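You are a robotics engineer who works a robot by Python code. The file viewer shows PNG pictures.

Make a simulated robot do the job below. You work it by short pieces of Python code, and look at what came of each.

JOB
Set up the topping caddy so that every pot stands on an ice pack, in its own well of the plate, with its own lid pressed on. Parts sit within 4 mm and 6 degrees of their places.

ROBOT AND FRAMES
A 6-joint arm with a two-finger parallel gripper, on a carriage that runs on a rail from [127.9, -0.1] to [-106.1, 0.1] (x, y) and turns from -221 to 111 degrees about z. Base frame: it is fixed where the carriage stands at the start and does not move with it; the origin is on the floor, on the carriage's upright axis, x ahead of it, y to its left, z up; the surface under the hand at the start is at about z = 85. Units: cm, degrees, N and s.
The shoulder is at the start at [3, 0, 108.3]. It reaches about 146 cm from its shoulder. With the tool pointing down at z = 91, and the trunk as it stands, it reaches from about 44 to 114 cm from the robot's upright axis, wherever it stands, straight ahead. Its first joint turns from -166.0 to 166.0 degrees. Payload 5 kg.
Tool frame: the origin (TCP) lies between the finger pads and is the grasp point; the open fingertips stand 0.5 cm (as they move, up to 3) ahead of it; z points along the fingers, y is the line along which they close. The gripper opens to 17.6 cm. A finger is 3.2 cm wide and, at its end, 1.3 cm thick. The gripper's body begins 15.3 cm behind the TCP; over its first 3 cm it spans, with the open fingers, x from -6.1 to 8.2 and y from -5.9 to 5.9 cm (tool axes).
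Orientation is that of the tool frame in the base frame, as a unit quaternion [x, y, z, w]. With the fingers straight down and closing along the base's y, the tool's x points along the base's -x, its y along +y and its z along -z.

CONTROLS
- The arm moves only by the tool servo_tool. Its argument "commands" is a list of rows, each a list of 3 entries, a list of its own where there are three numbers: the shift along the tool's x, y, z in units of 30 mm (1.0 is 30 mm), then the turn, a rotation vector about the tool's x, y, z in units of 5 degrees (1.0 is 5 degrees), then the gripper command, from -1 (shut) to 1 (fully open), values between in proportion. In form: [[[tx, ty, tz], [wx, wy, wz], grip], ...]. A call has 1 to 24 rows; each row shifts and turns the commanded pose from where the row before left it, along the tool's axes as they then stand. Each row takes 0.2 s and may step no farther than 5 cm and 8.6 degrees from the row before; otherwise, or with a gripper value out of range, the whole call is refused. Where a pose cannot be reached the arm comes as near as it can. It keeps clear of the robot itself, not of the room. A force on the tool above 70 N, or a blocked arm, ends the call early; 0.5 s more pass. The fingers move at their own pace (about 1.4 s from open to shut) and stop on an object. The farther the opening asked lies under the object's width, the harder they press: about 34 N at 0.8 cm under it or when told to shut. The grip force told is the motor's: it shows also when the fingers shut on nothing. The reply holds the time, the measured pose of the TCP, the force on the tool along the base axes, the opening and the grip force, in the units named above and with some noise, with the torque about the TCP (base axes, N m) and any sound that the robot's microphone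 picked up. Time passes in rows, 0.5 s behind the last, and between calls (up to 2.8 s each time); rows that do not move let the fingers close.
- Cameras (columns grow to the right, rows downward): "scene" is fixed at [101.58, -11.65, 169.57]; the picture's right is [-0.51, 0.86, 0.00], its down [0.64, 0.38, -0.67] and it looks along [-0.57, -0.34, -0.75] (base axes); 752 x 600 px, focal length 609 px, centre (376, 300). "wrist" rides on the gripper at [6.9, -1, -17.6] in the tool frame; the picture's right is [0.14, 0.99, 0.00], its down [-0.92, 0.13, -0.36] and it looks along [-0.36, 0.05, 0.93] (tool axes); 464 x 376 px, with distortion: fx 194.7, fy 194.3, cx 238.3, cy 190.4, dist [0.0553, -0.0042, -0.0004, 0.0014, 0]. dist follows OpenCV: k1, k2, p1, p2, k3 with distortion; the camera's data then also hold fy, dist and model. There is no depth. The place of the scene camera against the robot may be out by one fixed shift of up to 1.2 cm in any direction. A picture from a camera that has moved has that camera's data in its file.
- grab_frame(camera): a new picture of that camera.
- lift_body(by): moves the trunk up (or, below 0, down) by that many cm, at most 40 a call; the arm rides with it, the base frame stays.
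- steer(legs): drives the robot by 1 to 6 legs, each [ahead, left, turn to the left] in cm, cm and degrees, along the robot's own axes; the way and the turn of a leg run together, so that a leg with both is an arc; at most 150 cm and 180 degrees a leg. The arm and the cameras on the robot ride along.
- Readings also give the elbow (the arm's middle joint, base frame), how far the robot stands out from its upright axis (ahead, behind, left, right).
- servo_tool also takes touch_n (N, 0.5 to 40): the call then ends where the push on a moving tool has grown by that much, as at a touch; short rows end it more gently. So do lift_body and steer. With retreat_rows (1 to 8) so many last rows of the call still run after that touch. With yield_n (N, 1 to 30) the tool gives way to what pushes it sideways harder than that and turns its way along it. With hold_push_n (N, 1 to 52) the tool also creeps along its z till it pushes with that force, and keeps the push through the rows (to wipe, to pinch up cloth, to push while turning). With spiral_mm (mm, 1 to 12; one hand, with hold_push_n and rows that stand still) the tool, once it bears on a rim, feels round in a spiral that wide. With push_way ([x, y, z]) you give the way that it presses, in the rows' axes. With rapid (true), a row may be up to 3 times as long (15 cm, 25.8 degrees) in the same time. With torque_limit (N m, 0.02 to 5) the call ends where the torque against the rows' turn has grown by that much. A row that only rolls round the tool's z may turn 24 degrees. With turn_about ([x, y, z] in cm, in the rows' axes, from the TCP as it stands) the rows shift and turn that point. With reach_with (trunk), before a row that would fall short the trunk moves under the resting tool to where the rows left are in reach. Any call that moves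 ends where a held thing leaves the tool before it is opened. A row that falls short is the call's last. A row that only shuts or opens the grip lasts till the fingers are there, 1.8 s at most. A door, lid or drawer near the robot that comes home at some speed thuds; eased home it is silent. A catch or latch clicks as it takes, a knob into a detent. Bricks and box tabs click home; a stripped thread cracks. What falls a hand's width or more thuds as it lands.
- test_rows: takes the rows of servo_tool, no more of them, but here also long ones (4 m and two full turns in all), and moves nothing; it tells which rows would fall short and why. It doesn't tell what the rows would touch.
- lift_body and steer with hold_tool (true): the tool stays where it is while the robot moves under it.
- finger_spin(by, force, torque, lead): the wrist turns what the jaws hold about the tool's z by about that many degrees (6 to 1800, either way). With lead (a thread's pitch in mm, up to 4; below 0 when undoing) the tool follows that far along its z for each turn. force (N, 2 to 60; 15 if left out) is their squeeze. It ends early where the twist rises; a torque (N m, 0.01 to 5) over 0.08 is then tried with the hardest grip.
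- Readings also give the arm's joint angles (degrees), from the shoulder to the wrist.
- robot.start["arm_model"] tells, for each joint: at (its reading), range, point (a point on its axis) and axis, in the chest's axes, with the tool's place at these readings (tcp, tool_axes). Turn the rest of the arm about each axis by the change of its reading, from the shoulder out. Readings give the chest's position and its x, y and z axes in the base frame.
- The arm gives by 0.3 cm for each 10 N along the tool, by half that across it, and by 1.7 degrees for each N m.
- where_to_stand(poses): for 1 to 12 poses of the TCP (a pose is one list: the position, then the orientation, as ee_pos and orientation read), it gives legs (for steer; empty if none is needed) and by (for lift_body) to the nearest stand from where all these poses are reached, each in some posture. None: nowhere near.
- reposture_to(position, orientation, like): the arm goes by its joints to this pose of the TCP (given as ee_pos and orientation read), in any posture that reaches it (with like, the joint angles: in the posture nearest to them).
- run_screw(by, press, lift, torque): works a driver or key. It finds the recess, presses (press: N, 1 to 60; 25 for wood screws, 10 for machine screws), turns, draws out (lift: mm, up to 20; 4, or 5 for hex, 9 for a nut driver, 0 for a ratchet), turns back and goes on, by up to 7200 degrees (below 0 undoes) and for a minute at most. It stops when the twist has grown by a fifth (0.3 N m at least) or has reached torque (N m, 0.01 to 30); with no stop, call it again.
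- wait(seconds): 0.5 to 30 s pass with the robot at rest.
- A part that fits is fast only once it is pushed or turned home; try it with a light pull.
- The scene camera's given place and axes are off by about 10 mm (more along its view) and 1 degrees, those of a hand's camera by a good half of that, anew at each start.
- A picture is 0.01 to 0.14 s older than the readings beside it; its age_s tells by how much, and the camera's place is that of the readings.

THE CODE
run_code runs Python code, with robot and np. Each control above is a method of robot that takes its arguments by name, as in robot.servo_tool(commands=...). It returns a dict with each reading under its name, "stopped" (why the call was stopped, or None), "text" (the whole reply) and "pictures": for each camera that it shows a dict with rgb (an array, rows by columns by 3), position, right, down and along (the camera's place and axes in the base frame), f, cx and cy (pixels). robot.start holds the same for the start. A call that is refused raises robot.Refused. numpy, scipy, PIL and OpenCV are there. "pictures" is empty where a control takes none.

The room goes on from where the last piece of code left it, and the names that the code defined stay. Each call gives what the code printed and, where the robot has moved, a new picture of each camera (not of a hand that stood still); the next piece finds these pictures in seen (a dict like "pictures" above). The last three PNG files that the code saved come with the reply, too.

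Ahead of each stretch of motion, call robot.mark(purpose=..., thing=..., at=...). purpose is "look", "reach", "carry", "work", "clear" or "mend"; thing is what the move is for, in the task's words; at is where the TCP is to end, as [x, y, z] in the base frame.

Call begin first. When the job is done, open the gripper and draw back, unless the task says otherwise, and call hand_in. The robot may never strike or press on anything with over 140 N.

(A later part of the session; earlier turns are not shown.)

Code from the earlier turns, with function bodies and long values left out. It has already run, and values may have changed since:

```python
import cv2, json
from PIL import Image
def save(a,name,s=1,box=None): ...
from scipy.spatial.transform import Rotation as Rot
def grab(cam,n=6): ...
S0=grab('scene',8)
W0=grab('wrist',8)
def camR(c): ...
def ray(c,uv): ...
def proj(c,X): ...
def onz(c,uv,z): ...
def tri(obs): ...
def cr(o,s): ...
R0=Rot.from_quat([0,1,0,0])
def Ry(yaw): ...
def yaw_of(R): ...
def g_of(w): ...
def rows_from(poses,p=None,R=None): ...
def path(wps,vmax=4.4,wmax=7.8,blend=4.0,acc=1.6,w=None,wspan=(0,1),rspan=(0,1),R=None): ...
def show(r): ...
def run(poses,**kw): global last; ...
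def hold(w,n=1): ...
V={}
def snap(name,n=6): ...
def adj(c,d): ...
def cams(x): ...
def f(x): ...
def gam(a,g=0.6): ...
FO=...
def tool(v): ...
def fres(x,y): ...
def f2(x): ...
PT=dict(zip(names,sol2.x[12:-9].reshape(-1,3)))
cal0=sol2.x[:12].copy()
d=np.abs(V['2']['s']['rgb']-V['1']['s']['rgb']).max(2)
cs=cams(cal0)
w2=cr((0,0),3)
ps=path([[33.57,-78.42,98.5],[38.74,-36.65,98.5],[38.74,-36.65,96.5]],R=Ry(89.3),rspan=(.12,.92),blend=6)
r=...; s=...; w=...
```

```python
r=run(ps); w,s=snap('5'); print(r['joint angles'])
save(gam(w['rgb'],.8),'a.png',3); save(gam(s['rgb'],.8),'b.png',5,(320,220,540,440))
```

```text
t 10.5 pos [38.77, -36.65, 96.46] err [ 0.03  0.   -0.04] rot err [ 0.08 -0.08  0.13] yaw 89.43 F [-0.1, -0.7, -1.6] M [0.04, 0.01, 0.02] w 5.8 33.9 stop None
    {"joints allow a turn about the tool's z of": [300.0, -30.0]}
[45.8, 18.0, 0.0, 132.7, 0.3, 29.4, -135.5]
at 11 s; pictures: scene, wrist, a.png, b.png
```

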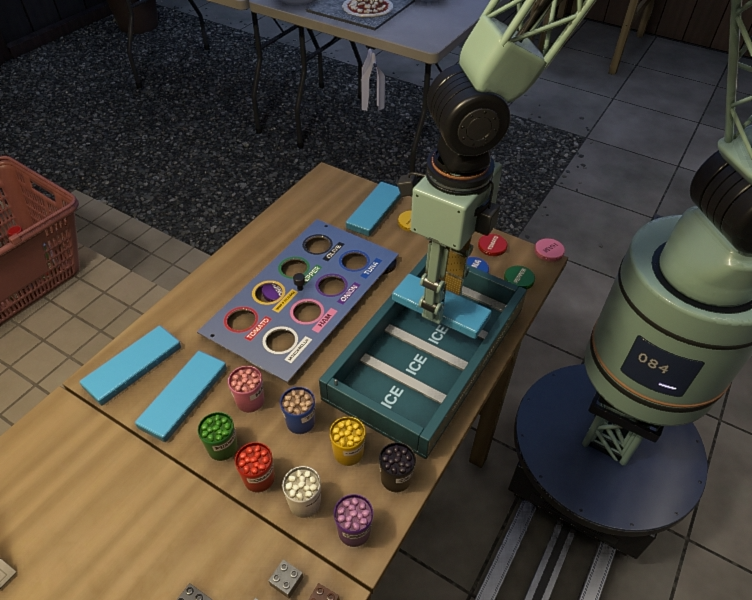

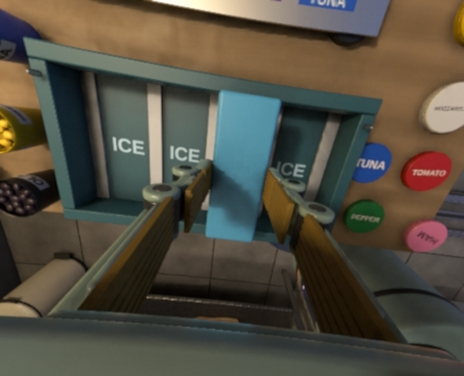

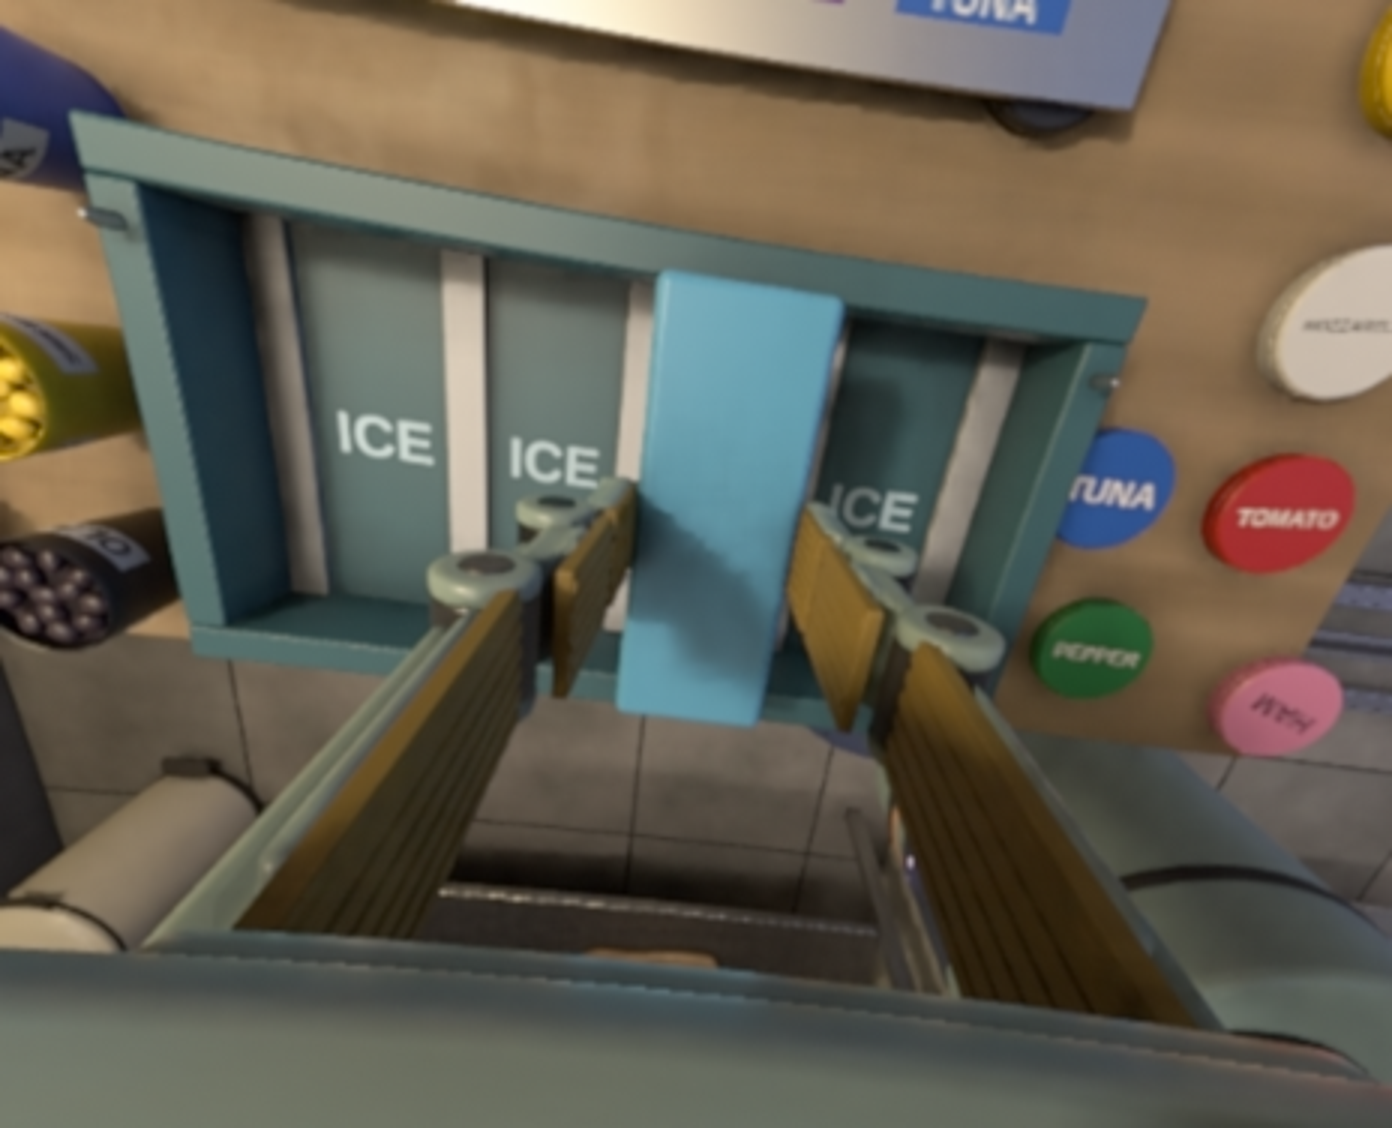

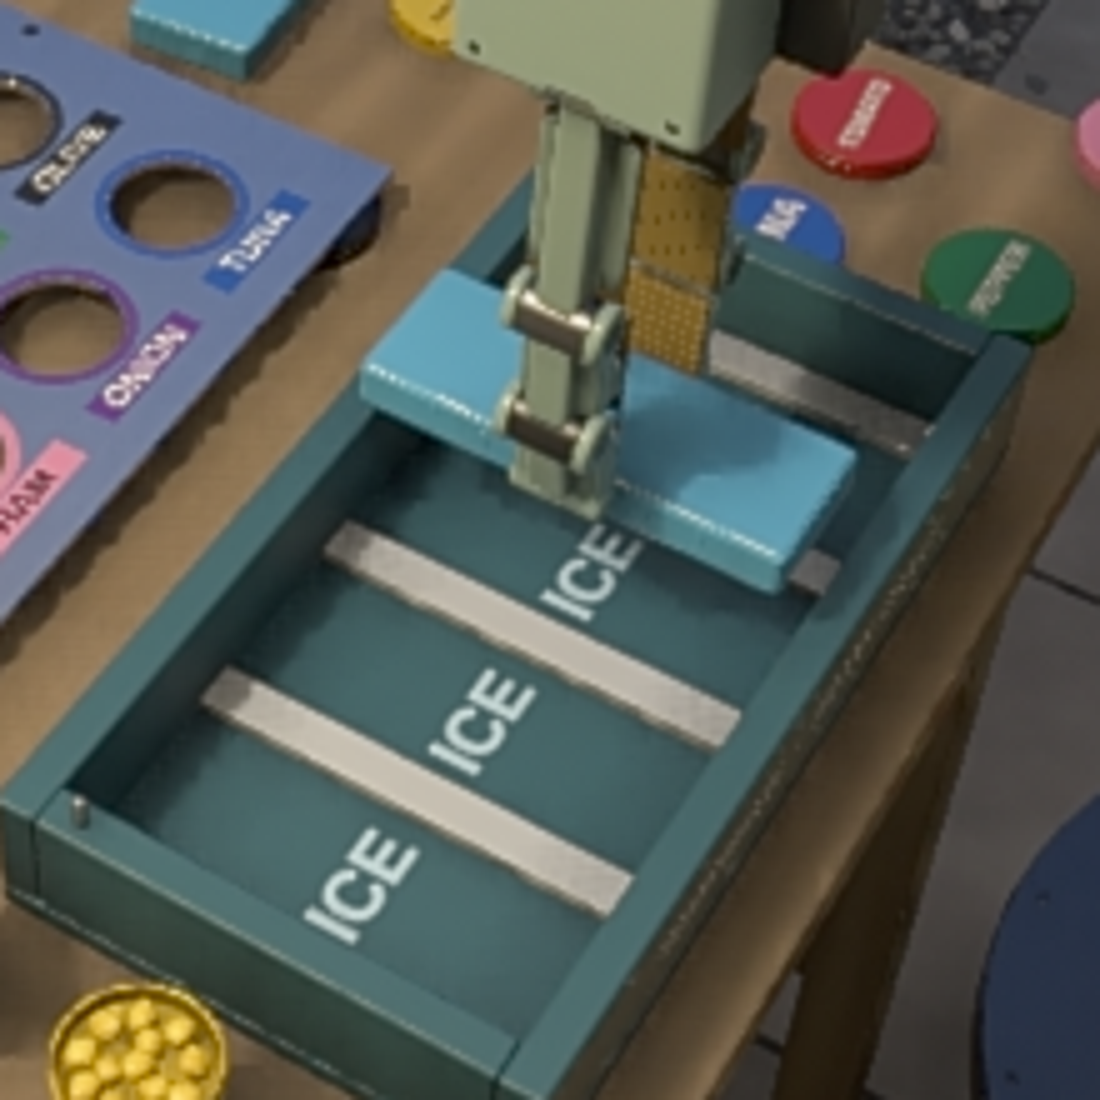

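```python
for k,v in V.items():
    o=[]
    for lab,p,R in (('meas',np.array(v['r']['ee_pos']),Rot.from_quat(v['r']['orientation'])),('cmd',v['cmd']['p'],v['cmd']['R'])):
        c=v['w']; o+=[lab,R.inv().apply(c['position']-p).round(3),(R.inv()*Rot.from_matrix(camR(c))).as_euler('xyz',degrees=True).round(3)]
    print(k,*o)
w5=cr((0,0),3)
cs=cams(cal0)
for k,uv,z in [('cd_d',(70,112),90.6),('cd_a',(1146,297),90.6),('cd_c',(192,655),90.6),('in_d',(137,181),90.6),('in_a',(1090,343),90.6),('in_c',(223,625),90.6),('pin2',(85,213),91.8),('pin1',(1117,383),91.8),('pl_b',(1135,108),86.7)]:
    print(k,onz(cs['5'],w5(*uv),z),PT.get(k))
for uv in [(246,213),(278,217),(442,250),(482,255),(630,280),(987,340),(1022,345)]: print(onz(cs['5'],w5(*uv),86.1))
```

```text
0 meas [  7.02  -0.93 -17.38] [-21.26  -0.01  82.06] cmd [  6.93  -0.93 -17.45] [-21.26  -0.01  82.06]
1 meas [  6.98  -0.87 -17.5 ] [-21.47  -0.02  82.07] cmd [  6.98  -0.9  -17.61] [-21.44   0.34  82.23]
2 meas [  6.73  -0.99 -17.69] [-21.26  -0.07  81.95] cmd [  6.68  -0.94 -17.69] [-21.07   0.09  81.83]
3 meas [  6.9   -0.79 -17.59] [-21.21  -0.    81.98] cmd [  6.77  -0.81 -17.63] [-20.88   0.08  81.75]
4 meas [  6.93  -0.72 -17.64] [-21.23  -0.07  81.92] cmd [  6.96  -0.82 -17.64] [-21.42   0.24  81.8 ]
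5 meas [  6.83  -1.05 -17.59] [-21.36   0.02  82.14] cmd [  6.86  -1.07 -17.54] [-21.43  -0.07  82.01]
cd_d [ 60.79 -46.6   90.6 ] [ 60.37 -46.62  90.62]
cd_a [ 24.85 -46.13  90.6 ] [ 24.62 -46.23  90.61]
cd_c [ 61.15 -26.8   90.6 ] [ 60.75 -27.18  90.59]
in_d [ 59.27 -45.04  90.6 ] None
in_a [ 26.17 -44.49  90.6 ] None
in_c [ 59.62 -28.49  90.6 ] None
pin2 [ 60.05 -43.78  91.8 ] [ 59.54 -44.    91.73]
pin1 [ 25.45 -43.25  91.8 ] [ 25.43 -43.47  91.85]
pl_b [ 25.44 -52.54  86.7 ] [ 25.36 -52.78  86.63]
[ 59.15 -45.    86.1 ]
[ 57.94 -45.06  86.1 ]
[ 51.54 -44.88  86.1 ]
[ 49.91 -44.94  86.1 ]
[ 43.71 -44.87  86.1 ]
[ 27.99 -44.43  86.1 ]
[ 26.44 -44.4   86.1 ]
at 11 s; pictures: none, as the robot has not moved
```

```python
from scipy import ndimage as ndi
import scipy.sparse as sp
PR={}; X={}
def par(n,v,s): 
    v=np.atleast_1d(np.array(v,float)); PR[n]=(v.copy(),np.broadcast_to(np.array(s,float),v.shape).copy()); X[n]=v.copy()
def RV(v): return Rot.from_rotvec(np.radians(v)).as_matrix()
def RZ(a): a=np.radians(a); c,s=np.cos(a),np.sin(a); return np.array([[c,-s,0],[s,c,0],[0,0,1.]])
HE_R=Rot.from_euler('xyz',[-21.3,-0.02,82.03],degrees=True).as_matrix(); HE_p=np.array([6.9,-0.93,-17.58])
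par('cs',np.zeros(6),[.8]*3+[1.2]*3); X['cs']=cal0[:6].copy()
par('cw',np.zeros(6),[.45]*3+[.5]*3); X['cw']=cal0[6:].copy()
par('tz',85.2,1); par('kw',[0,0],[.0015,.0015])
SR=camR(S0); KW={k:W0[k] for k in('f','fy','cx','cy','dist')}
def addview(v,free=False):
    d=V[v]; pm=np.array(d['r']['ee_pos']); Rm=Rot.from_quat(d['r']['orientation']); pc=d['cmd']['p']; Rc=d['cmd']['R']
    e=(Rm*Rc.inv()).as_rotvec(); a=1. if free else .35
    pw=d['w']['position']-Rm.apply(HE_p)
    d['p']=pc+a*(.65*pm+.35*pw-pc); d['R']=(Rot.from_rotvec(e*a)*Rc).as_matrix(); d['gw']=d['r']['grip_width']
    par('v'+v,np.zeros(6),[.2]*3+[.07]*3 if free else [.12]*3+[.045]*3)
def toolpose(v,x=None):
    x=X if x is None else x; d=x['v'+v]; return V[v]['p']+d[3:],RV(d[:3])@V[v]['R']
def cam(v,c,x=None):
    x=X if x is None else x
    if c=='s':
        d=x['cs']; R=SR@RV(d[:3]); return {'position':S0['position']+SR@d[3:],'R':R,'f':609.1*(1+x['kw'][1]),'cx':376.,'cy':300.}
    p,R=toolpose(v,x); d=x['cw']; k=dict(KW); k['f']*=1+x['kw'][0]; k['fy']*=1+x['kw'][0]
    return {'position':p+R@(HE_p+HE_R@d[3:]),'R':R@HE_R@RV(d[:3]),**k}
_camR=camR
def camR(c): return c['R'] if 'R' in c else _camR(c)
def tipz(w): return 3-(11.3-np.sqrt(11.3**2-(w/2-1.71)**2))
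# objects: name -> kind ; pose param [x,y,dz,rx,ry,yaw] (dz above the table) or held (in the tool frame, z flipped up)
KIND={}; HELD=set(); DEP={}
def obj(n,kind,x,y,yaw=0,dz=0,sz=1e-3,st=1e-3,held=False,sxy=3):
    KIND[n]=kind; par(n,[x,y,dz,0,0,yaw],[sxy,sxy,sz,st,st,20 if kind in('pack','caddy','plate') else 1e-3])
    if held: HELD.add(n)
R0m=R0.as_matrix()
def opose(n,v,x=None):
    x=X if x is None else x; q=x[n]; R=RV([q[3],q[4],0])@RZ(q[5])
    if n in HELD:
        p,Rt=toolpose(v,x); M=Rt@R0m.T; return p+M@q[:3],M@R
    return np.array([q[0],q[1],x['tz'][0]+q[2]]),R
par('Dpack',[8,2.8,1.7,.1],[.3,.3,.3,.1])          # half length, half width, height, bevel drop
par('Dcaddy',[18,9.8,16.5,8.2,5.4,.9,7.8,.8,.6],[.3]*9)  # outer, inner, height, rib top z, pitch, rib half, floor z
par('Dplate',[18,9.8,2.85,7.8,4.4,0,17.1,-7.1,.35],[.3]*9)    # half dims, ring radius, pitch, row offset, row centre, hole x, hole y, hole r
par('Dlid',[2.7,.8],[.3,.3]); par('Dpot',[2.5,5.8],[.3,.4])
par('Dpin',[17.1,-7.1,1.2],[.3,.3,.3])
def seg(a,b,t): a=np.array(a,float);b=np.array(b,float); return a+(b-a)*t[:,None]
def rect(k,hx,hy,z,t):
    c=[(-hx,-hy),(hx,-hy),(hx,hy),(-hx,hy)]; return seg((*c[k],z),(*c[(k+1)%4],z),t)
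def circ(cx,cy,z,r,t): return np.c_[cx+r*np.cos(2*np.pi*t),cy+r*np.sin(2*np.pi*t),np.full(len(t),z)]
def curve(kind,c,t,x):
    D=x['D'+kind]
    if kind=='pack': return rect(c[1],D[0],D[1],D[2],t)
    if kind=='caddy':
        if c[0]=='o': return rect(c[1],D[0],D[1],D[4],t)
        if c[0]=='i': return rect(c[1],D[2],D[3],D[4],t)
        xx=c[1]*D[6]+c[2]*D[7]; return seg((xx,-D[3],D[5]),(xx,D[3],D[5]),t)
    if kind=='plate':
        if c[0]=='o': return rect(c[1],D[0],D[1],0,t)
        if c[0]=='h': return circ(c[1]*D[6],D[7],0,D[8],t)
        return circ((c[1]-1.5)*D[3],D[5]+c[2]*D[4],0,D[2],t)
    return circ(0,0,D[1],D[0],t)
CUR={'pack':[('o',k) for k in range(4)],'caddy':[('o',k) for k in range(4)]+[('i',k) for k in range(4)]+[('r',i,s) for i in range(-2,3) for s in(-1,1) if abs(i+.1*s)<2.05],
'plate':[('o',k) for k in range(4)]+[('w',i,s) for i in range(4) for s in(-1,1)],'lid':[('c',)],'pot':[('c',)]}
def boxes(v):
    B=[]; p,R=toolpose(v); w=V[v]['gw']/2; z=tipz(2*w)
    for s in(-1,1):
        B.append(('f',p,R,[-1.8,min(s*(w-.15),s*(w+1.5)),z-4],[1.8,max(s*(w-.15),s*(w+1.5)),z+.15]))
        B.append(('f',p,R,[-2,min(s*(w-.15),s*(w+2.9)),z-10.6],[2,max(s*(w-.15),s*(w+2.9)),z-3.3]))
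        a=min(w,2.); b=max(w+2.9,5.); B.append(('f',p,R,[-2,min(s*a,s*b),-16],[2,max(s*a,s*b),z-10]))
    B.append(('body',p,R,[-6.3,-6.2,-45],[8.5,6.2,-15]))
    for n in V[v]['objs']:
        q,M=opose(n,v); k=KIND[n]; D=X['D'+k]
        if k=='pack': B.append((n,q,M,[-D[0]-.3,-D[1]-.3,0],[D[0]+.3,D[1]+.3,D[2]+.1]))
        if k=='caddy':
            B+=[(n+'w',q,M,lo,hi) for lo,hi in(([-D[0],-D[1],0],[D[0],-D[3],D[4]-.05]),([-D[0],D[3],0],[D[0],D[1],D[4]-.05]),([-D[0],-D[1],0],[-D[2],D[1],D[4]-.05]),([D[2],-D[1],0],[D[0],D[1],D[4]-.05]))]
        if k=='plate': B+=[(n,q,M,[-D[0]-.2,-D[1]-.2,-.3],[D[0]+.2,D[1]+.2,0]),(n+'k',q,M,[-1.1,-1.1,0],[1.1,1.1,3.2])]
        if k in('lid','pot'): B.append((n,q,M,[-D[0]-.15,-D[0]-.15,0],[D[0]+.15,D[0]+.15,D[1]],'cyl'))
    return B
def hidden(Pw,C,B,own,c):
    h=np.zeros(len(Pw),bool)
    for b in B:
        n,p,R,lo,hi=b[:5]
        if n==own or(n=='body' and c=='w'): continue
        o=(C-p)@R; d=(Pw-C)@R; d=np.where(np.abs(d)<1e-9,1e-9,d)
        t0=(np.array(lo)-o)/d; t1=(np.array(hi)-o)/d
        a=np.maximum(np.minimum(t0,t1).max(1),0); e=np.minimum(np.maximum(t0,t1).min(1),.999)
        hit=a<e
        if len(b)>5:
            tt=np.clip(-(d[:,:2]@o[:2])/(d[:,:2]**2).sum(1),a,np.maximum(a,e)); hit&=np.linalg.norm(o[:2]+d[:,:2]*tt[:,None],axis=1)<hi[0]
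        h|=hit
    return h
ME={}
def measure(v,c,rng=2.5,only=None):
    img=V[v][c]['rgb']; cm=cam(v,c); B=boxes(v); H,Wd=img.shape[:2]
    if 'sp'+c not in V[v]: V[v]['sp'+c]=[ndi.spline_filter(ndi.gaussian_filter((img[...,k]/255.)**1.0*255,.5),3) for k in range(3)]
    S=V[v]['sp'+c]; ss=np.arange(-rng-.5,rng+.51,.125)
    for n in V[v]['objs']:
        if only and n not in only: continue
        k=KIND[n]; p,R=opose(n,v); out=[]
        for cu in CUR[k]:
            closed=cu[0] in'cwh'; tt=np.linspace(0,1,9); Q=p+curve(k,cu,tt,X)@R.T
            if ((Q-cm['position'])@cm['R'])[:,2].min()<3: continue
            L=np.linalg.norm(np.diff(proj(cm,Q),axis=0),axis=1).sum(); m=int(np.clip(L/4,6,26))
            t=(np.arange(m)+.5)/m if closed else np.linspace(.07,.93,m)
            Q=p+curve(k,cu,t,X)@R.T; uv=proj(cm,Q); tg=proj(cm,p+curve(k,cu,t+1e-4,X)@R.T)-uv; tg/=np.linalg.norm(tg,axis=1,keepdims=True); nr=np.c_[-tg[:,1],tg[:,0]]
            pc=(Q-cm['position'])@cm['R']
            ok=(uv[:,0]>5)&(uv[:,0]<Wd-5)&(uv[:,1]>5)&(uv[:,1]<(H-5 if c=='s' else 304+uv[:,0]*.06))&(np.hypot(pc[:,0],pc[:,1])/pc[:,2]<1.6)&~hidden(Q,cm['position'],B,n,c)
            if ok.sum()<3: continue
            t,uv,tg,nr=t[ok],uv[ok],tg[ok],nr[ok]
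            pts=uv[:,None,None,:]+nr[:,None,None,:]*ss[None,:,None,None]+tg[:,None,None,:]*np.array([-1,0,1.])[None,None,:,None]
            pf=np.stack([ndi.map_coordinates(s_,[pts[...,1]-.5,pts[...,0]-.5],order=3,prefilter=False,mode='nearest').mean(2) for s_ in S],-1)
            g=np.gradient(pf,.125,axis=1); gl=g.mean(2,keepdims=True); G=np.sqrt((gl[...,0]**2)*1.0+((g-gl)**2).sum(2)*1.0)
            pk=(G[:,1:-1]>G[:,:-2])&(G[:,1:-1]>=G[:,2:]); sc=np.where(pk,G[:,1:-1]*np.exp(-.5*(ss[1:-1]/rng)**2),0); j=sc.argmax(1)+1; i=np.arange(len(t))
            good=(sc.max(1)>3.0); den=G[i,j-1]-2*G[i,j]+G[i,j+1]; off=ss[j]+.125*.5*(G[i,j-1]-G[i,j+1])/np.where(den==0,-1,den)
            if good.sum()>=3: out.append((cu,t[good],(uv+nr*off[:,None])[good],nr[good]))
        ME[(v,c,n)]=out
        if not out: del ME[(v,c,n)]
def res_edge(key,x):
    v,c,n=key; k=KIND[n]; p,R=opose(n,v,x); cm=cam(v,c,x); m=ME[key]
    Q=np.concatenate([curve(k,cu,t,x) for cu,t,_,_ in m]); uv=np.concatenate([a[2] for a in m]); nr=np.concatenate([a[3] for a in m])
    return ((proj(cm,p+Q@R.T)-uv)*nr).sum(1)
EXTRA=[]  # (deps, fn)
def terms(keys=None):
    T=[]
    for key in (ME if keys is None else keys):
        v,c,n=key; deps=[n,'D'+KIND[n],'tz','kw']+(['cs'] if c=='s' else['cw'])+(['v'+v] if c=='w' or n in HELD else[])
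        T.append((deps,(lambda x,key=key:res_edge(key,x)),'e'))
    return T+[(d,f_,'x') for d,f_ in EXTRA]
def solve(free=None,it=4,keys=None,sig=.25):
    free=list(X) if free is None else free; idx={}; N=0
    for n in free: idx[n]=N; N+=len(X[n])
    T=[t for t in terms(keys) if any(d in idx for d in t[0])]
    for _ in range(it):
        A=np.zeros((N,N)); b=np.zeros(N)
        for deps,fn,ty in T:
            r=fn(X); cols=[];J=[]
            for d in deps:
                if d not in idx: continue
                for i in range(len(X[d])):
                    x=dict(X); x[d]=X[d].copy(); x[d][i]+=1e-4; J.append((fn(x)-r)/1e-4); cols.append(idx[d]+i)
            J=np.array(J).T
            wt=1/(1+(r/(1.5*sig))**2)/(2*sig)**2 if ty=='e' else 1/np.sqrt(1+r**2/2)
            A[np.ix_(cols,cols)]+=J.T@(J*wt[:,None]); b[cols]+=J.T@(wt*r)
        for n in free:
            m,s=PR[n]; i=np.arange(idx[n],idx[n]+len(m)); A[i,i]+=1/s**2; b[i]+=(X[n]-m)/s**2
        dx=-np.linalg.solve(A,b)
        for n in free: X[n]=X[n]+dx[idx[n]:idx[n]+len(X[n])]
    sdv=np.sqrt(np.diag(np.linalg.inv(A))); return {n:sdv[idx[n]:idx[n]+len(X[n])] for n in free}
def overlay(v,c,name,s=3,box=None,g=.8):
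    img=V[v][c]['rgb']; box=box or(0,0,img.shape[1],img.shape[0]); im=np.array(Image.fromarray(gam(img,g).astype(np.uint8)).crop(box).resize(((box[2]-box[0])*s,(box[3]-box[1])*s),Image.BICUBIC)); cm=cam(v,c)
    for n in V[v]['objs']:
        p,R=opose(n,v)
        for cu in CUR[KIND[n]]:
            Q=p+curve(KIND[n],cu,np.linspace(0,1,40),X)@R.T; pc=(Q-cm['position'])@cm['R']; ok=(pc[:,2]>2)&(np.hypot(pc[:,0],pc[:,1])<1.8*pc[:,2])
            if ok.sum()>1: cv2.polylines(im,[((proj(cm,Q[ok])-box[:2])*s*16-8).astype(np.int32)],False,(255,255,0),1,cv2.LINE_AA,4)
        for cu,t,uv,nr in ME.get((v,c,n),[]):
            for q in uv: cv2.circle(im,tuple(((q-box[:2])*s*16-8).astype(int).tolist()),28,(255,0,0),-1,cv2.LINE_AA,4)
    Image.fromarray(im).save(name)
def rectpose(ks):
    Q=np.array([PT[k][:2] for k in ks]); d=(Q[2]+Q[3]-Q[0]-Q[1]); return (*Q.mean(0),np.degrees(np.arctan2(d[1],d[0])))
for i in '1234': obj('i'+i,'pack',*rectpose(['i'+i+k for k in 'abcd']))
obj('i1m','pack',33.57,-78.37,11.75); obj('i1h','pack',0,0,0,dz=-3.63,sz=.4,st=1,held=True)
obj('cad','caddy',42.8,-36.6,-.6)
obj('pl','plate',*rectpose(['pl_'+k for k in 'abcd']),dz=1.6,sz=.5,st=1)
X['Dplate'][5]=-1
LID={'corn':'Lyel','moz':'Lwhi','tom':'Lred','pep':'Lgrn'}
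for k,n in LID.items(): obj('L'+k,'lid',*PT[n][:2])
obj('Ltuna','lid',*onz(cs['5'],w5(1113,489),86)[:2]); obj('Lham','lid',*onz(cs['5'],w5(1278,705),86)[:2])
TOPS=['ham','tuna','corn','oliv','pep','tom','moz','oni']
for k in TOPS: obj('P'+k,'pot',*PT['P'+k][:2])
base=['cad','pl','i2','i3','i4']+['L'+k for k in('corn','moz','tom','pep','tuna','ham')]+['P'+k for k in TOPS]
for v,o in (('0','i1'),('1','i1'),('2','i1m'),('3','i1m'),('4','i1h'),('5','i1h')): addview(v); V[v]['objs']=base+[o]
V['4']['objs']=base+['i1h']
# finger points
par('fing',[1.54,.06,1.69,1.73,4.46,1.83,9.45],[.1,.05,.2,.2,.2,.2,.2])
def addfinger(v,c,kind,sx,sy,uv,s=.5):
    def fn(x):
        a,dw,b,d1,h1,d2,h2=x['fing']; w=V[v]['gw']/2+dw; z=tipz(V[v]['gw'])+x['tipo'][0]
        q={'tip':[sx*a,sy*w,z],'k1':[sx*b,sy*(w+d1),z-h1],'k2':[sx*b,sy*(w+d2),z-h2]}[kind]; p,R=toolpose(v,x)
        return (proj(cam(v,c,x),p+R@q)[0]-uv)/s
    EXTRA.append((['fing','tipo','v'+v,'cs','cw','kw'],fn))
par('tipo',0,.1)
for o in FO: addfinger(*o,s=.6)
overlay('5','w','a.png'); overlay('0','s','b.png',2,(60,150,590,570))
```

```text
at 11 s; pictures: a.png, b.png
```

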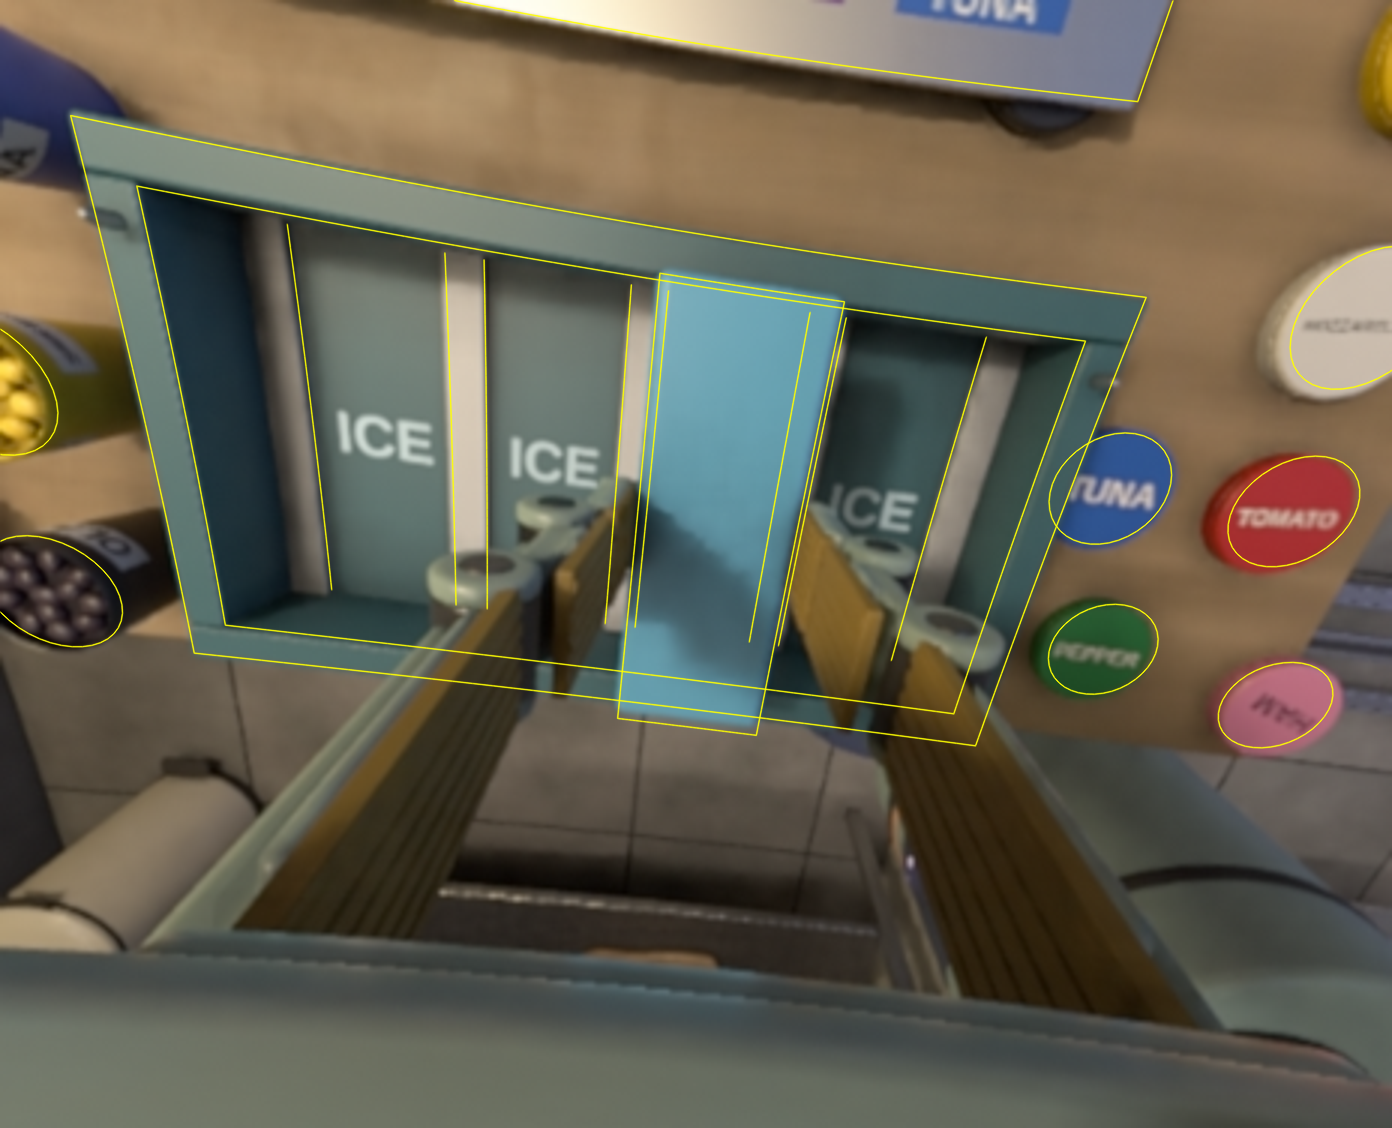

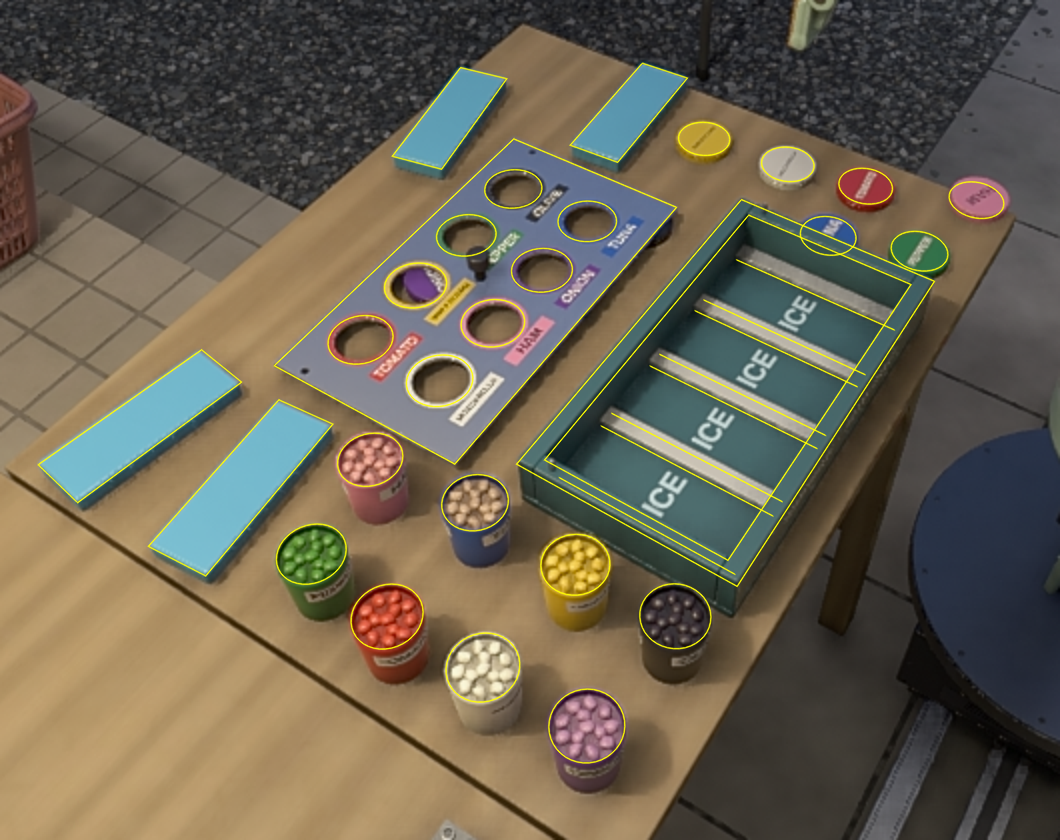

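```python
par('Dpot',[2.5,5.8,2.05],[.3,.4,.3]); par('Dlid',[2.7,.8],[.3,.3])
_curve=curve
def curve(kind,c,t,x):
    if c[0]=='b':
        D=x['D'+kind]; return circ(0,0,0,D[2] if kind=='pot' else D[0],t)
    return _curve(kind,c,t,x)
CUR['lid']=[('c',),('b',)]; CUR['pot']=[('c',),('b',)]
def facing(k,cu,t,R,Q,C):
    if k not in('lid','pot'): return np.ones(len(t),bool)
    nn=np.c_[np.cos(2*np.pi*t),np.sin(2*np.pi*t),np.full(len(t),-.07 if k=='pot' else 0)]@R.T; d=C-Q; d/=np.linalg.norm(d,axis=1,keepdims=True); s=(nn*d).sum(1)
    return s<(.03 if k=='lid' else .1) if cu[0]=='c' else s>.05
def measure(v,c,rng=2.5,only=None):
    img=V[v][c]['rgb']; cm=cam(v,c); B=boxes(v); H,Wd=img.shape[:2]
    if 'sp'+c not in V[v]: V[v]['sp'+c]=[ndi.spline_filter(ndi.gaussian_filter(img[...,k]*1.,.5),3) for k in range(3)]
    S=V[v]['sp'+c]; ss=np.arange(-rng-.5,rng+.51,.125)
    for n in V[v]['objs']:
        if only and n not in only: continue
        k=KIND[n]; p,R=opose(n,v); out=[]
        for cu in CUR[k]:
            closed=cu[0] in'cwhb'; tt=np.linspace(0,1,9); Q=p+curve(k,cu,tt,X)@R.T
            if ((Q-cm['position'])@cm['R'])[:,2].min()<3: continue
            L=np.linalg.norm(np.diff(proj(cm,Q),axis=0),axis=1).sum(); m=int(np.clip(L/4,6,36 if closed else 26))
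            t=(np.arange(m)+.5)/m if closed else np.linspace(.07,.93,m)
            Q=p+curve(k,cu,t,X)@R.T; uv=proj(cm,Q); tg=proj(cm,p+curve(k,cu,t+1e-4,X)@R.T)-uv; tg/=np.linalg.norm(tg,axis=1,keepdims=True); nr=np.c_[-tg[:,1],tg[:,0]]
            pc=(Q-cm['position'])@cm['R']
            ok=(uv[:,0]>5)&(uv[:,0]<Wd-5)&(uv[:,1]>5)&(uv[:,1]<(H-5 if c=='s' else 304+uv[:,0]*.06))&(np.hypot(pc[:,0],pc[:,1])/pc[:,2]<1.6)&~hidden(Q,cm['position'],B,n,c)&facing(k,cu,t,R,Q,cm['position'])
            if ok.sum()<3: continue
            t,uv,tg,nr=t[ok],uv[ok],tg[ok],nr[ok]
            pts=uv[:,None,None,:]+nr[:,None,None,:]*ss[None,:,None,None]+tg[:,None,None,:]*np.array([-1,0,1.])[None,None,:,None]
            pf=np.stack([ndi.map_coordinates(s_,[pts[...,1]-.5,pts[...,0]-.5],order=3,prefilter=False,mode='nearest').mean(2) for s_ in S],-1)
            g=np.gradient(pf,.125,axis=1); gl=g.mean(2,keepdims=True); G=np.sqrt((gl[...,0]**2)+((g-gl)**2).sum(2))
            pk=(G[:,1:-1]>G[:,:-2])&(G[:,1:-1]>=G[:,2:]); sc=np.where(pk,G[:,1:-1]*np.exp(-.5*(ss[1:-1]/rng)**2),0); j=sc.argmax(1)+1; i=np.arange(len(t))
            good=(sc.max(1)>3.0); den=G[i,j-1]-2*G[i,j]+G[i,j+1]; off=ss[j]+.125*.5*(G[i,j-1]-G[i,j+1])/np.where(den==0,-1,den)
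            if good.sum()>=3: out.append((cu,t[good],(uv+nr*off[:,None])[good],nr[good]))
        ME[(v,c,n)]=out
        if not out: del ME[(v,c,n)]
PR['Lham'][1][2]=1.0
USE=[('0','s',None),('3','s',['i1m']),('4','s',['i1h']),('5','s',['i1h'])]+[(v,'w',None) for v in '012345']
def refit(rngs=(3,2,1.5)):
    global SD
    for rg in rngs:
        for v,c,o in USE: measure(v,c,rg,o)
        SD=solve(it=2)
    r=np.concatenate([res_edge(k,X) for k in ME]); print('n',len(r),'mad',1.48*np.median(np.abs(r)))
def pr(*ns):
    for n in ns: print(n,np.round(X[n],3).tolist(),'+-',np.round(SD[n],2).tolist() if n in SD else '')
import time; t0=time.time(); refit(); print(time.time()-t0)
pr(*X)
overlay('5','w','a.png'); overlay('0','s','b.png',3,(180,150,590,570))
```

```text
n 3209 mad 0.18915714440190393
6.542295694351196
cs [0.655, -0.34, -1.074, 0.087, 1.347, -0.765] +- [0.05, 0.05, 0.05, 0.12, 0.12, 0.2]
cw [-0.062, -0.139, 0.006, 0.052, 0.349, 0.291] +- [0.07, 0.07, 0.07, 0.03, 0.05, 0.1]
tz [85.635] +- [0.11]
kw [-0.001, -0.001] +- [0.0, 0.0]
Dpack [7.946, 2.843, 0.982, 0.1] +- [0.01, 0.0, 0.04, 0.1]
Dcaddy [17.975, 9.834, 16.455, 8.361, 4.83, 0.677, 7.791, 0.862, 0.6] +- [0.02, 0.01, 0.02, 0.01, 0.04, 0.03, 0.01, 0.01, 0.3]
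Dplate [18.039, 9.953, 3.017, 7.816, 4.394, -0.816, 17.1, -7.1, 0.35] +- [0.02, 0.01, 0.01, 0.01, 0.01, 0.01, 0.3, 0.3, 0.3]
Dlid [2.876, 0.125] +- [0.01, 0.04]
Dpot [2.545, 5.142, 2.457] +- [0.01, 0.05, 0.02]
Dpin [17.1, -7.1, 1.2] +- [0.3, 0.3, 0.3]
i1 [26.052, -80.176, 0.0, -0.0, 0.0, 11.378] +- [0.04, 0.03, 0.0, 0.0, 0.0, 0.16]
i2 [15.067, -64.516, -0.0, 0.0, 0.0, 3.504] +- [0.03, 0.03, 0.0, 0.0, 0.0, 0.12]
i3 [72.079, -77.437, 0.0, -0.0, -0.0, -8.583] +- [0.06, 0.07, 0.0, 0.0, 0.0, 0.25]
i4 [72.028, -65.874, 0.0, -0.0, -0.0, 4.843] +- [0.06, 0.06, 0.0, 0.0, 0.0, 0.21]
i1m [33.34, -78.467, 0.0, 0.0, -0.0, 11.27] +- [0.03, 0.03, 0.0, 0.0, 0.0, 0.11]
i1h [-0.262, -0.02, -3.294, -0.06, -0.024, -0.388] +- [0.02, 0.02, 0.11, 0.39, 0.2, 0.11]
cad [42.74, -36.688, -0.0, -0.0, -0.0, -0.775] +- [0.04, 0.04, 0.0, 0.0, 0.0, 0.07]
pl [43.462, -62.568, 0.964, -0.095, -0.077, -0.014] +- [0.03, 0.03, 0.04, 0.08, 0.06, 0.07]
Lcorn [14.059, -56.024, 0.0, -0.0, 0.0, -0.0] +- [0.04, 0.04, 0.0, 0.0, 0.0, 0.0]
Lmoz [12.949, -46.686, 0.0, -0.0, -0.0, 0.0] +- [0.04, 0.04, 0.0, 0.0, 0.0, 0.0]
Ltom [11.712, -38.445, 0.0, 0.0, -0.0, -0.0] +- [0.05, 0.04, 0.0, 0.0, 0.0, 0.0]
Lpep [17.548, -30.141, -0.0, 0.0, -0.0, 0.0] +- [0.06, 0.05, 0.0, 0.0, 0.0, 0.0]
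Ltuna [20.038, -38.669, -0.0, -0.0, -0.0, -0.0] +- [0.05, 0.04, 0.0, 0.0, 0.0, 0.0]
Lham [6.867, -28.05, -0.783, 0.0, 0.0, 0.0] +- [0.11, 0.07, 0.1, 0.0, 0.0, 0.0]
Pham [66.771, -56.224, 0.0, 0.0, -0.0, -0.0] +- [0.06, 0.06, 0.0, 0.0, 0.0, 0.0]
Ptuna [65.58, -46.997, -0.0, 0.0, -0.0, -0.0] +- [0.06, 0.06, 0.0, 0.0, 0.0, 0.0]
Pcorn [65.998, -37.601, -0.0, 0.0, -0.0, -0.0] +- [0.06, 0.06, 0.0, 0.0, 0.0, 0.0]
Poliv [65.839, -29.396, -0.0, -0.0, -0.0, 0.0] +- [0.07, 0.06, 0.0, 0.0, 0.0, 0.0]
Ppep [75.595, -54.455, 0.0, 0.0, -0.0, -0.0] +- [0.06, 0.07, 0.0, 0.0, 0.0, 0.0]
Ptom [76.555, -46.496, -0.0, 0.0, 0.0, 0.0] +- [0.06, 0.07, 0.0, 0.0, 0.0, 0.0]
Pmoz [76.071, -38.617, -0.0, -0.0, 0.0, -0.0] +- [0.07, 0.07, 0.0, 0.0, 0.0, 0.0]
Poni [75.651, -30.348, -0.0, -0.0, 0.0, 0.0] +- [0.07, 0.07, 0.0, 0.0, 0.0, 0.0]
v0 [-0.142, 0.014, -0.029, -0.031, -0.036, -0.003] +- [0.07, 0.07, 0.05, 0.03, 0.03, 0.03]
v1 [0.126, 0.088, -0.226, -0.011, -0.006, 0.018] +- [0.07, 0.07, 0.06, 0.03, 0.03, 0.03]
v2 [-0.028, -0.026, -0.078, 0.002, 0.024, -0.071] +- [0.08, 0.08, 0.07, 0.03, 0.03, 0.03]
v3 [-0.032, 0.126, 0.099, 0.001, 0.005, 0.005] +- [0.08, 0.08, 0.06, 0.03, 0.02, 0.03]
v4 [0.129, -0.127, 0.167, 0.0, 0.013, 0.021] +- [0.08, 0.08, 0.07, 0.03, 0.03, 0.03]
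v5 [0.044, -0.067, 0.148, 0.036, -0.001, 0.03] +- [0.08, 0.07, 0.06, 0.04, 0.03, 0.03]
fing [1.541, 0.071, 1.758, 1.709, 4.479, 1.832, 9.508] +- [0.02, 0.02, 0.04, 0.04, 0.07, 0.05, 0.07]
tipo [0.018] +- [0.09]
at 11 s; pictures: a.png, b.png
```

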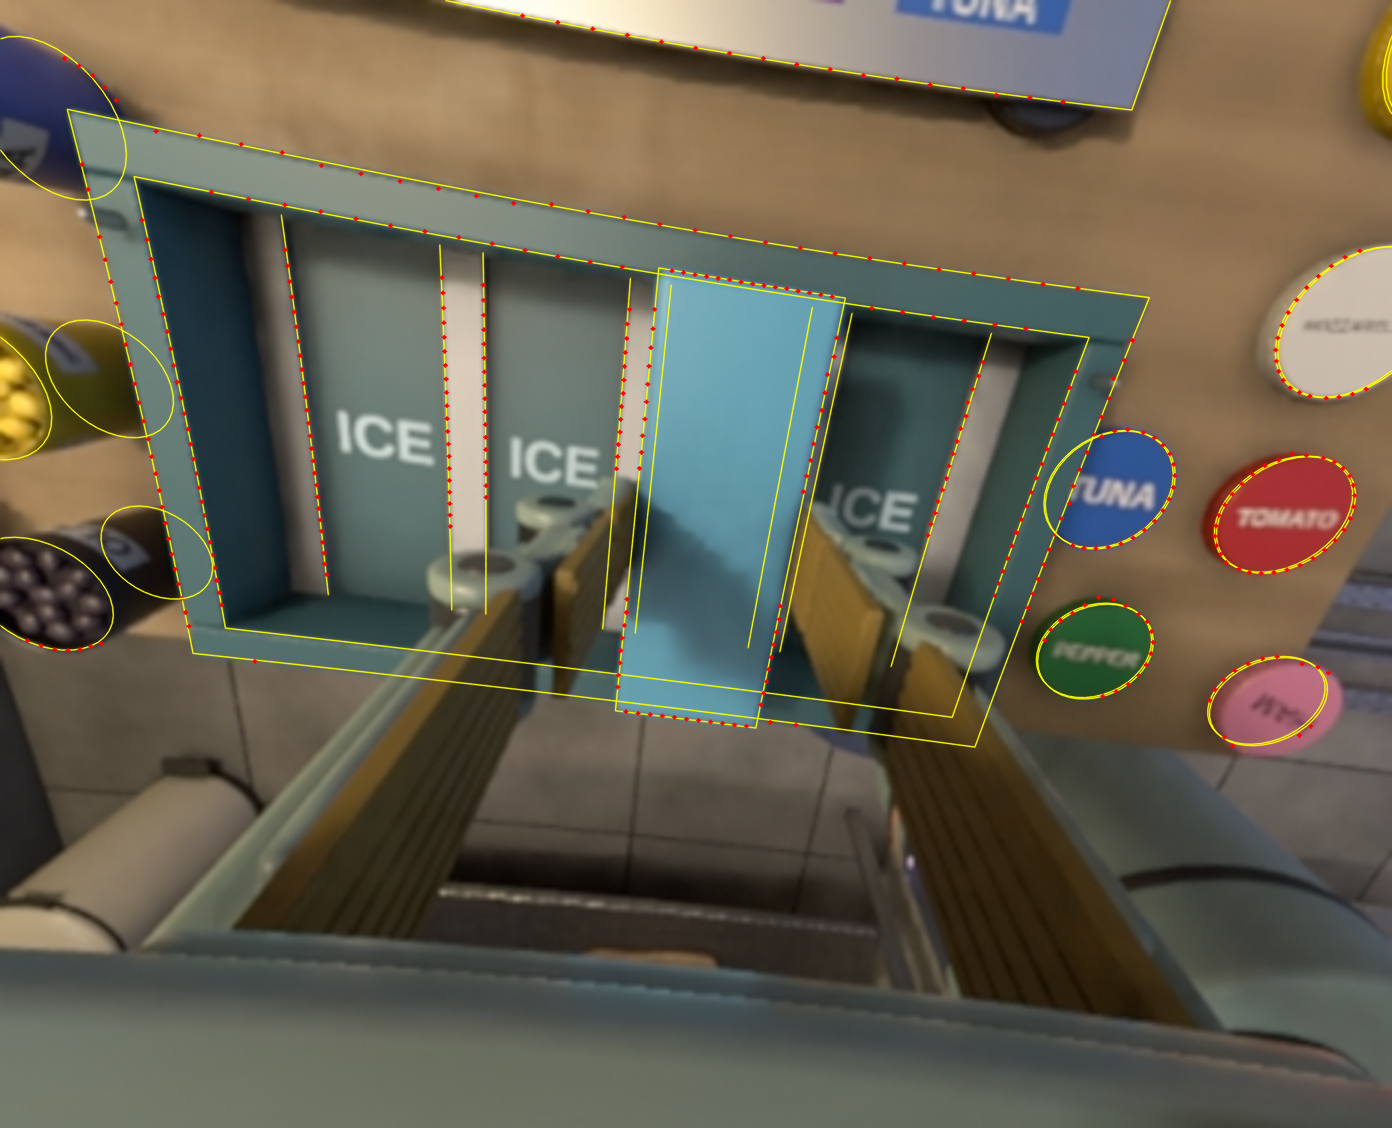

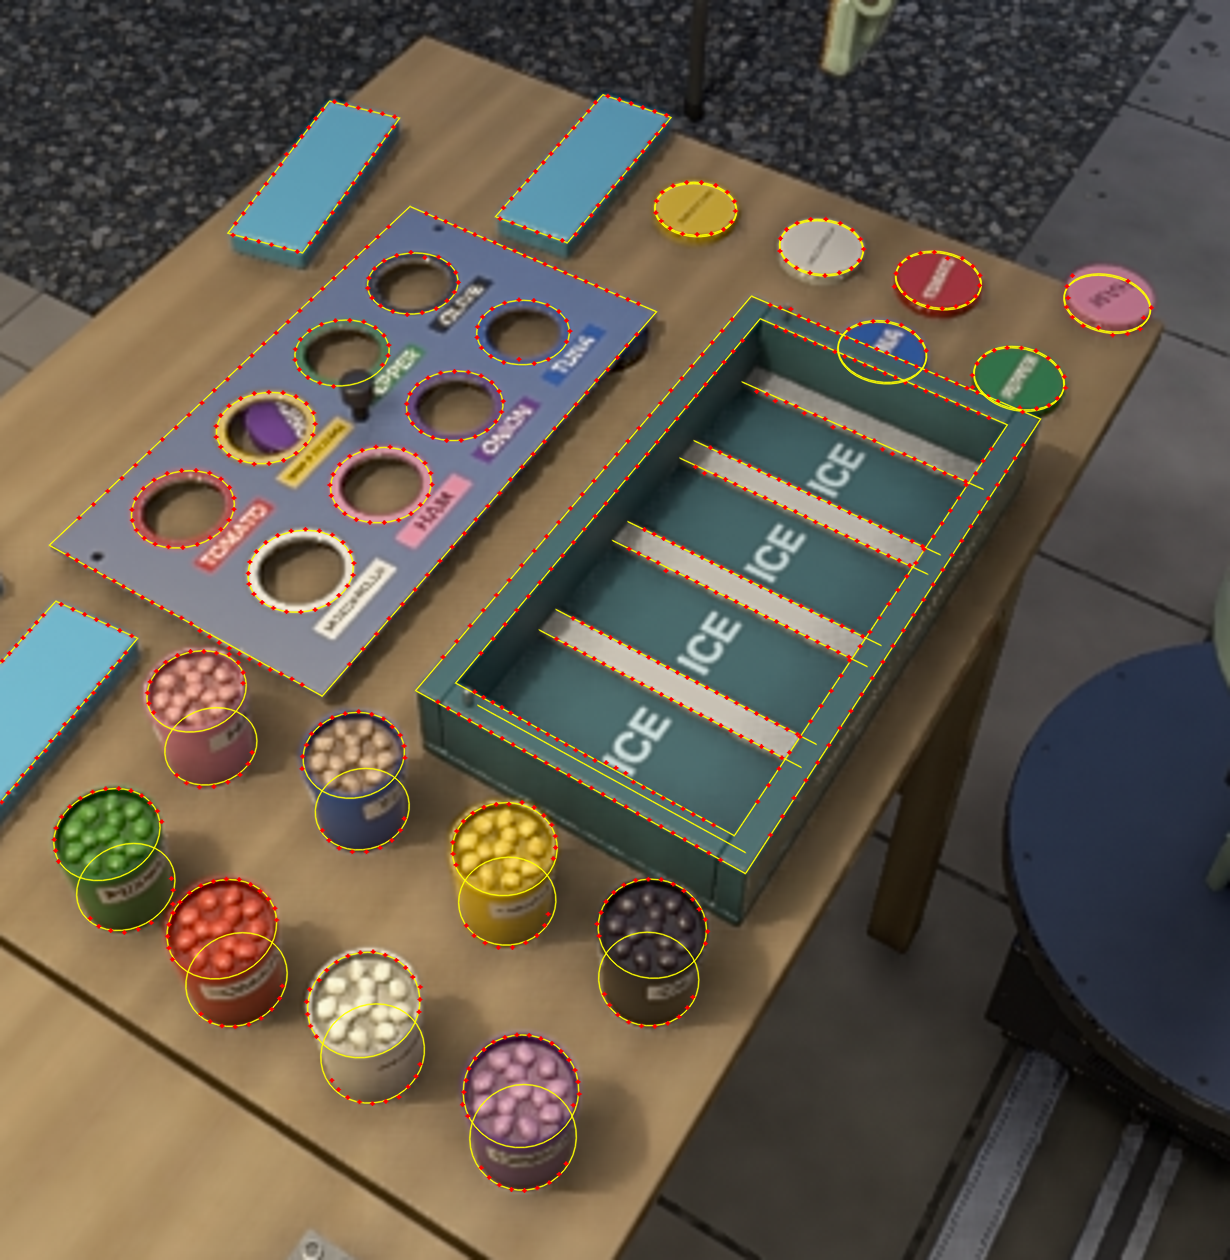

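```python
CUR['lid']=[('c',)]
def facing(k,cu,t,R,Q,C):
    if k!='pot': return np.ones(len(t),bool)
    nn=np.c_[np.cos(2*np.pi*t),np.sin(2*np.pi*t),np.full(len(t),-.07)]@R.T; d=C-Q; d/=np.linalg.norm(d,axis=1,keepdims=True); s=(nn*d).sum(1)
    return s<.1 if cu[0]=='c' else s>.05
dz=X['tz'][0]-85.0; par('tz',85.0,.001)
X['Dpack'][2]+=dz; X['Dcaddy'][[4,5]]+=dz; X['pl'][2]+=dz; X['Dlid'][1]+=dz; X['Dpot'][1]+=dz; X['Dpot'][2]=2.1; X['i1h'][2]-=dz; PR['i1h'][0][2]=-3.9
X['Lham'][:3]=[*onz(cam('5','w'),w5(1278,705),86.3)[:2],.5]
ME.clear(); refit((3,2.5,1.5))
pr('cs','cw','Dpack','Dcaddy','Dplate','Dlid','Dpot','i1h','cad','pl','Lham','Ltuna','v5','tipo')
def ortho(v,c,x0,x1,y0,y1,z,res=.04):
    xs=np.arange(x0,x1,res); ys=np.arange(y1,y0,-res); G=np.stack(np.meshgrid(xs,ys),-1).reshape(-1,2)
    uv=proj(cam(v,c),np.c_[G,np.full(len(G),z)]).reshape(len(ys),len(xs),2).astype(np.float32)-.5
    return cv2.remap(V[v][c]['rgb'].astype(np.float32),uv[...,0],uv[...,1],cv2.INTER_CUBIC)
for z in np.arange(85.4,86.3,.1):
    A=[ortho(v,c,52,57,-38.5,-34,z,.08).mean(2) for v,c in(('0','s'),('5','w'),('0','w'))]; A=[ndi.gaussian_filter(a,2) for a in A]
    print(round(z,1),np.corrcoef([a.ravel() for a in A])[0,1:])
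save(gam(S0['rgb'],.8),'a.png',10,(470,220,580,300)); save(gam(V['5']['w']['rgb'],.8),'b.png',8,(335,140,464,265))
```

```text
n 3238 mad 0.17871361779694528
cs [0.739, -0.358, -1.108, 0.127, 1.476, -0.857] +- [0.05, 0.05, 0.05, 0.12, 0.1, 0.2]
cw [-0.004, -0.116, -0.024, 0.043, 0.391, 0.221] +- [0.07, 0.07, 0.07, 0.03, 0.04, 0.07]
Dpack [7.948, 2.847, 1.679, 0.1] +- [0.01, 0.0, 0.06, 0.1]
Dcaddy [17.99, 9.846, 16.465, 8.362, 5.479, 1.332, 7.795, 0.863, 0.6] +- [0.02, 0.01, 0.02, 0.01, 0.06, 0.06, 0.01, 0.01, 0.3]
Dplate [18.047, 9.949, 3.025, 7.816, 4.397, -0.807, 17.1, -7.1, 0.35] +- [0.02, 0.01, 0.01, 0.01, 0.01, 0.01, 0.3, 0.3, 0.3]
Dlid [2.894, 0.819] +- [0.01, 0.06]
Dpot [2.548, 5.754, 2.23] +- [0.01, 0.06, 0.02]
i1h [-0.265, -0.023, -3.936, -0.105, -0.008, -0.368] +- [0.02, 0.02, 0.03, 0.4, 0.2, 0.1]
cad [42.714, -36.694, 0.0, -0.0, -0.0, -0.744] +- [0.04, 0.04, 0.0, 0.0, 0.0, 0.07]
pl [43.458, -62.561, 1.652, -0.096, -0.054, 0.048] +- [0.03, 0.03, 0.06, 0.08, 0.06, 0.07]
Lham [6.892, -28.095, 0.037, 0.0, 0.0, 0.0] +- [0.07, 0.06, 0.05, 0.0, 0.0, 0.0]
Ltuna [20.028, -38.702, -0.0, 0.0, -0.0, -0.0] +- [0.04, 0.04, 0.0, 0.0, 0.0, 0.0]
v5 [0.054, 0.008, 0.176, 0.028, 0.004, 0.01] +- [0.08, 0.07, 0.06, 0.04, 0.03, 0.03]
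tipo [-0.027] +- [0.06]
85.4 [0.54 0.65]
85.5 [0.66 0.74]
85.6 [0.79 0.82]
85.7 [0.91 0.89]
85.8 [0.96 0.92]
85.9 [0.94 0.92]
86.0 [0.84 0.88]
86.1 [0.71 0.81]
86.2 [0.59 0.72]
at 11 s; pictures: a.png, b.png
```

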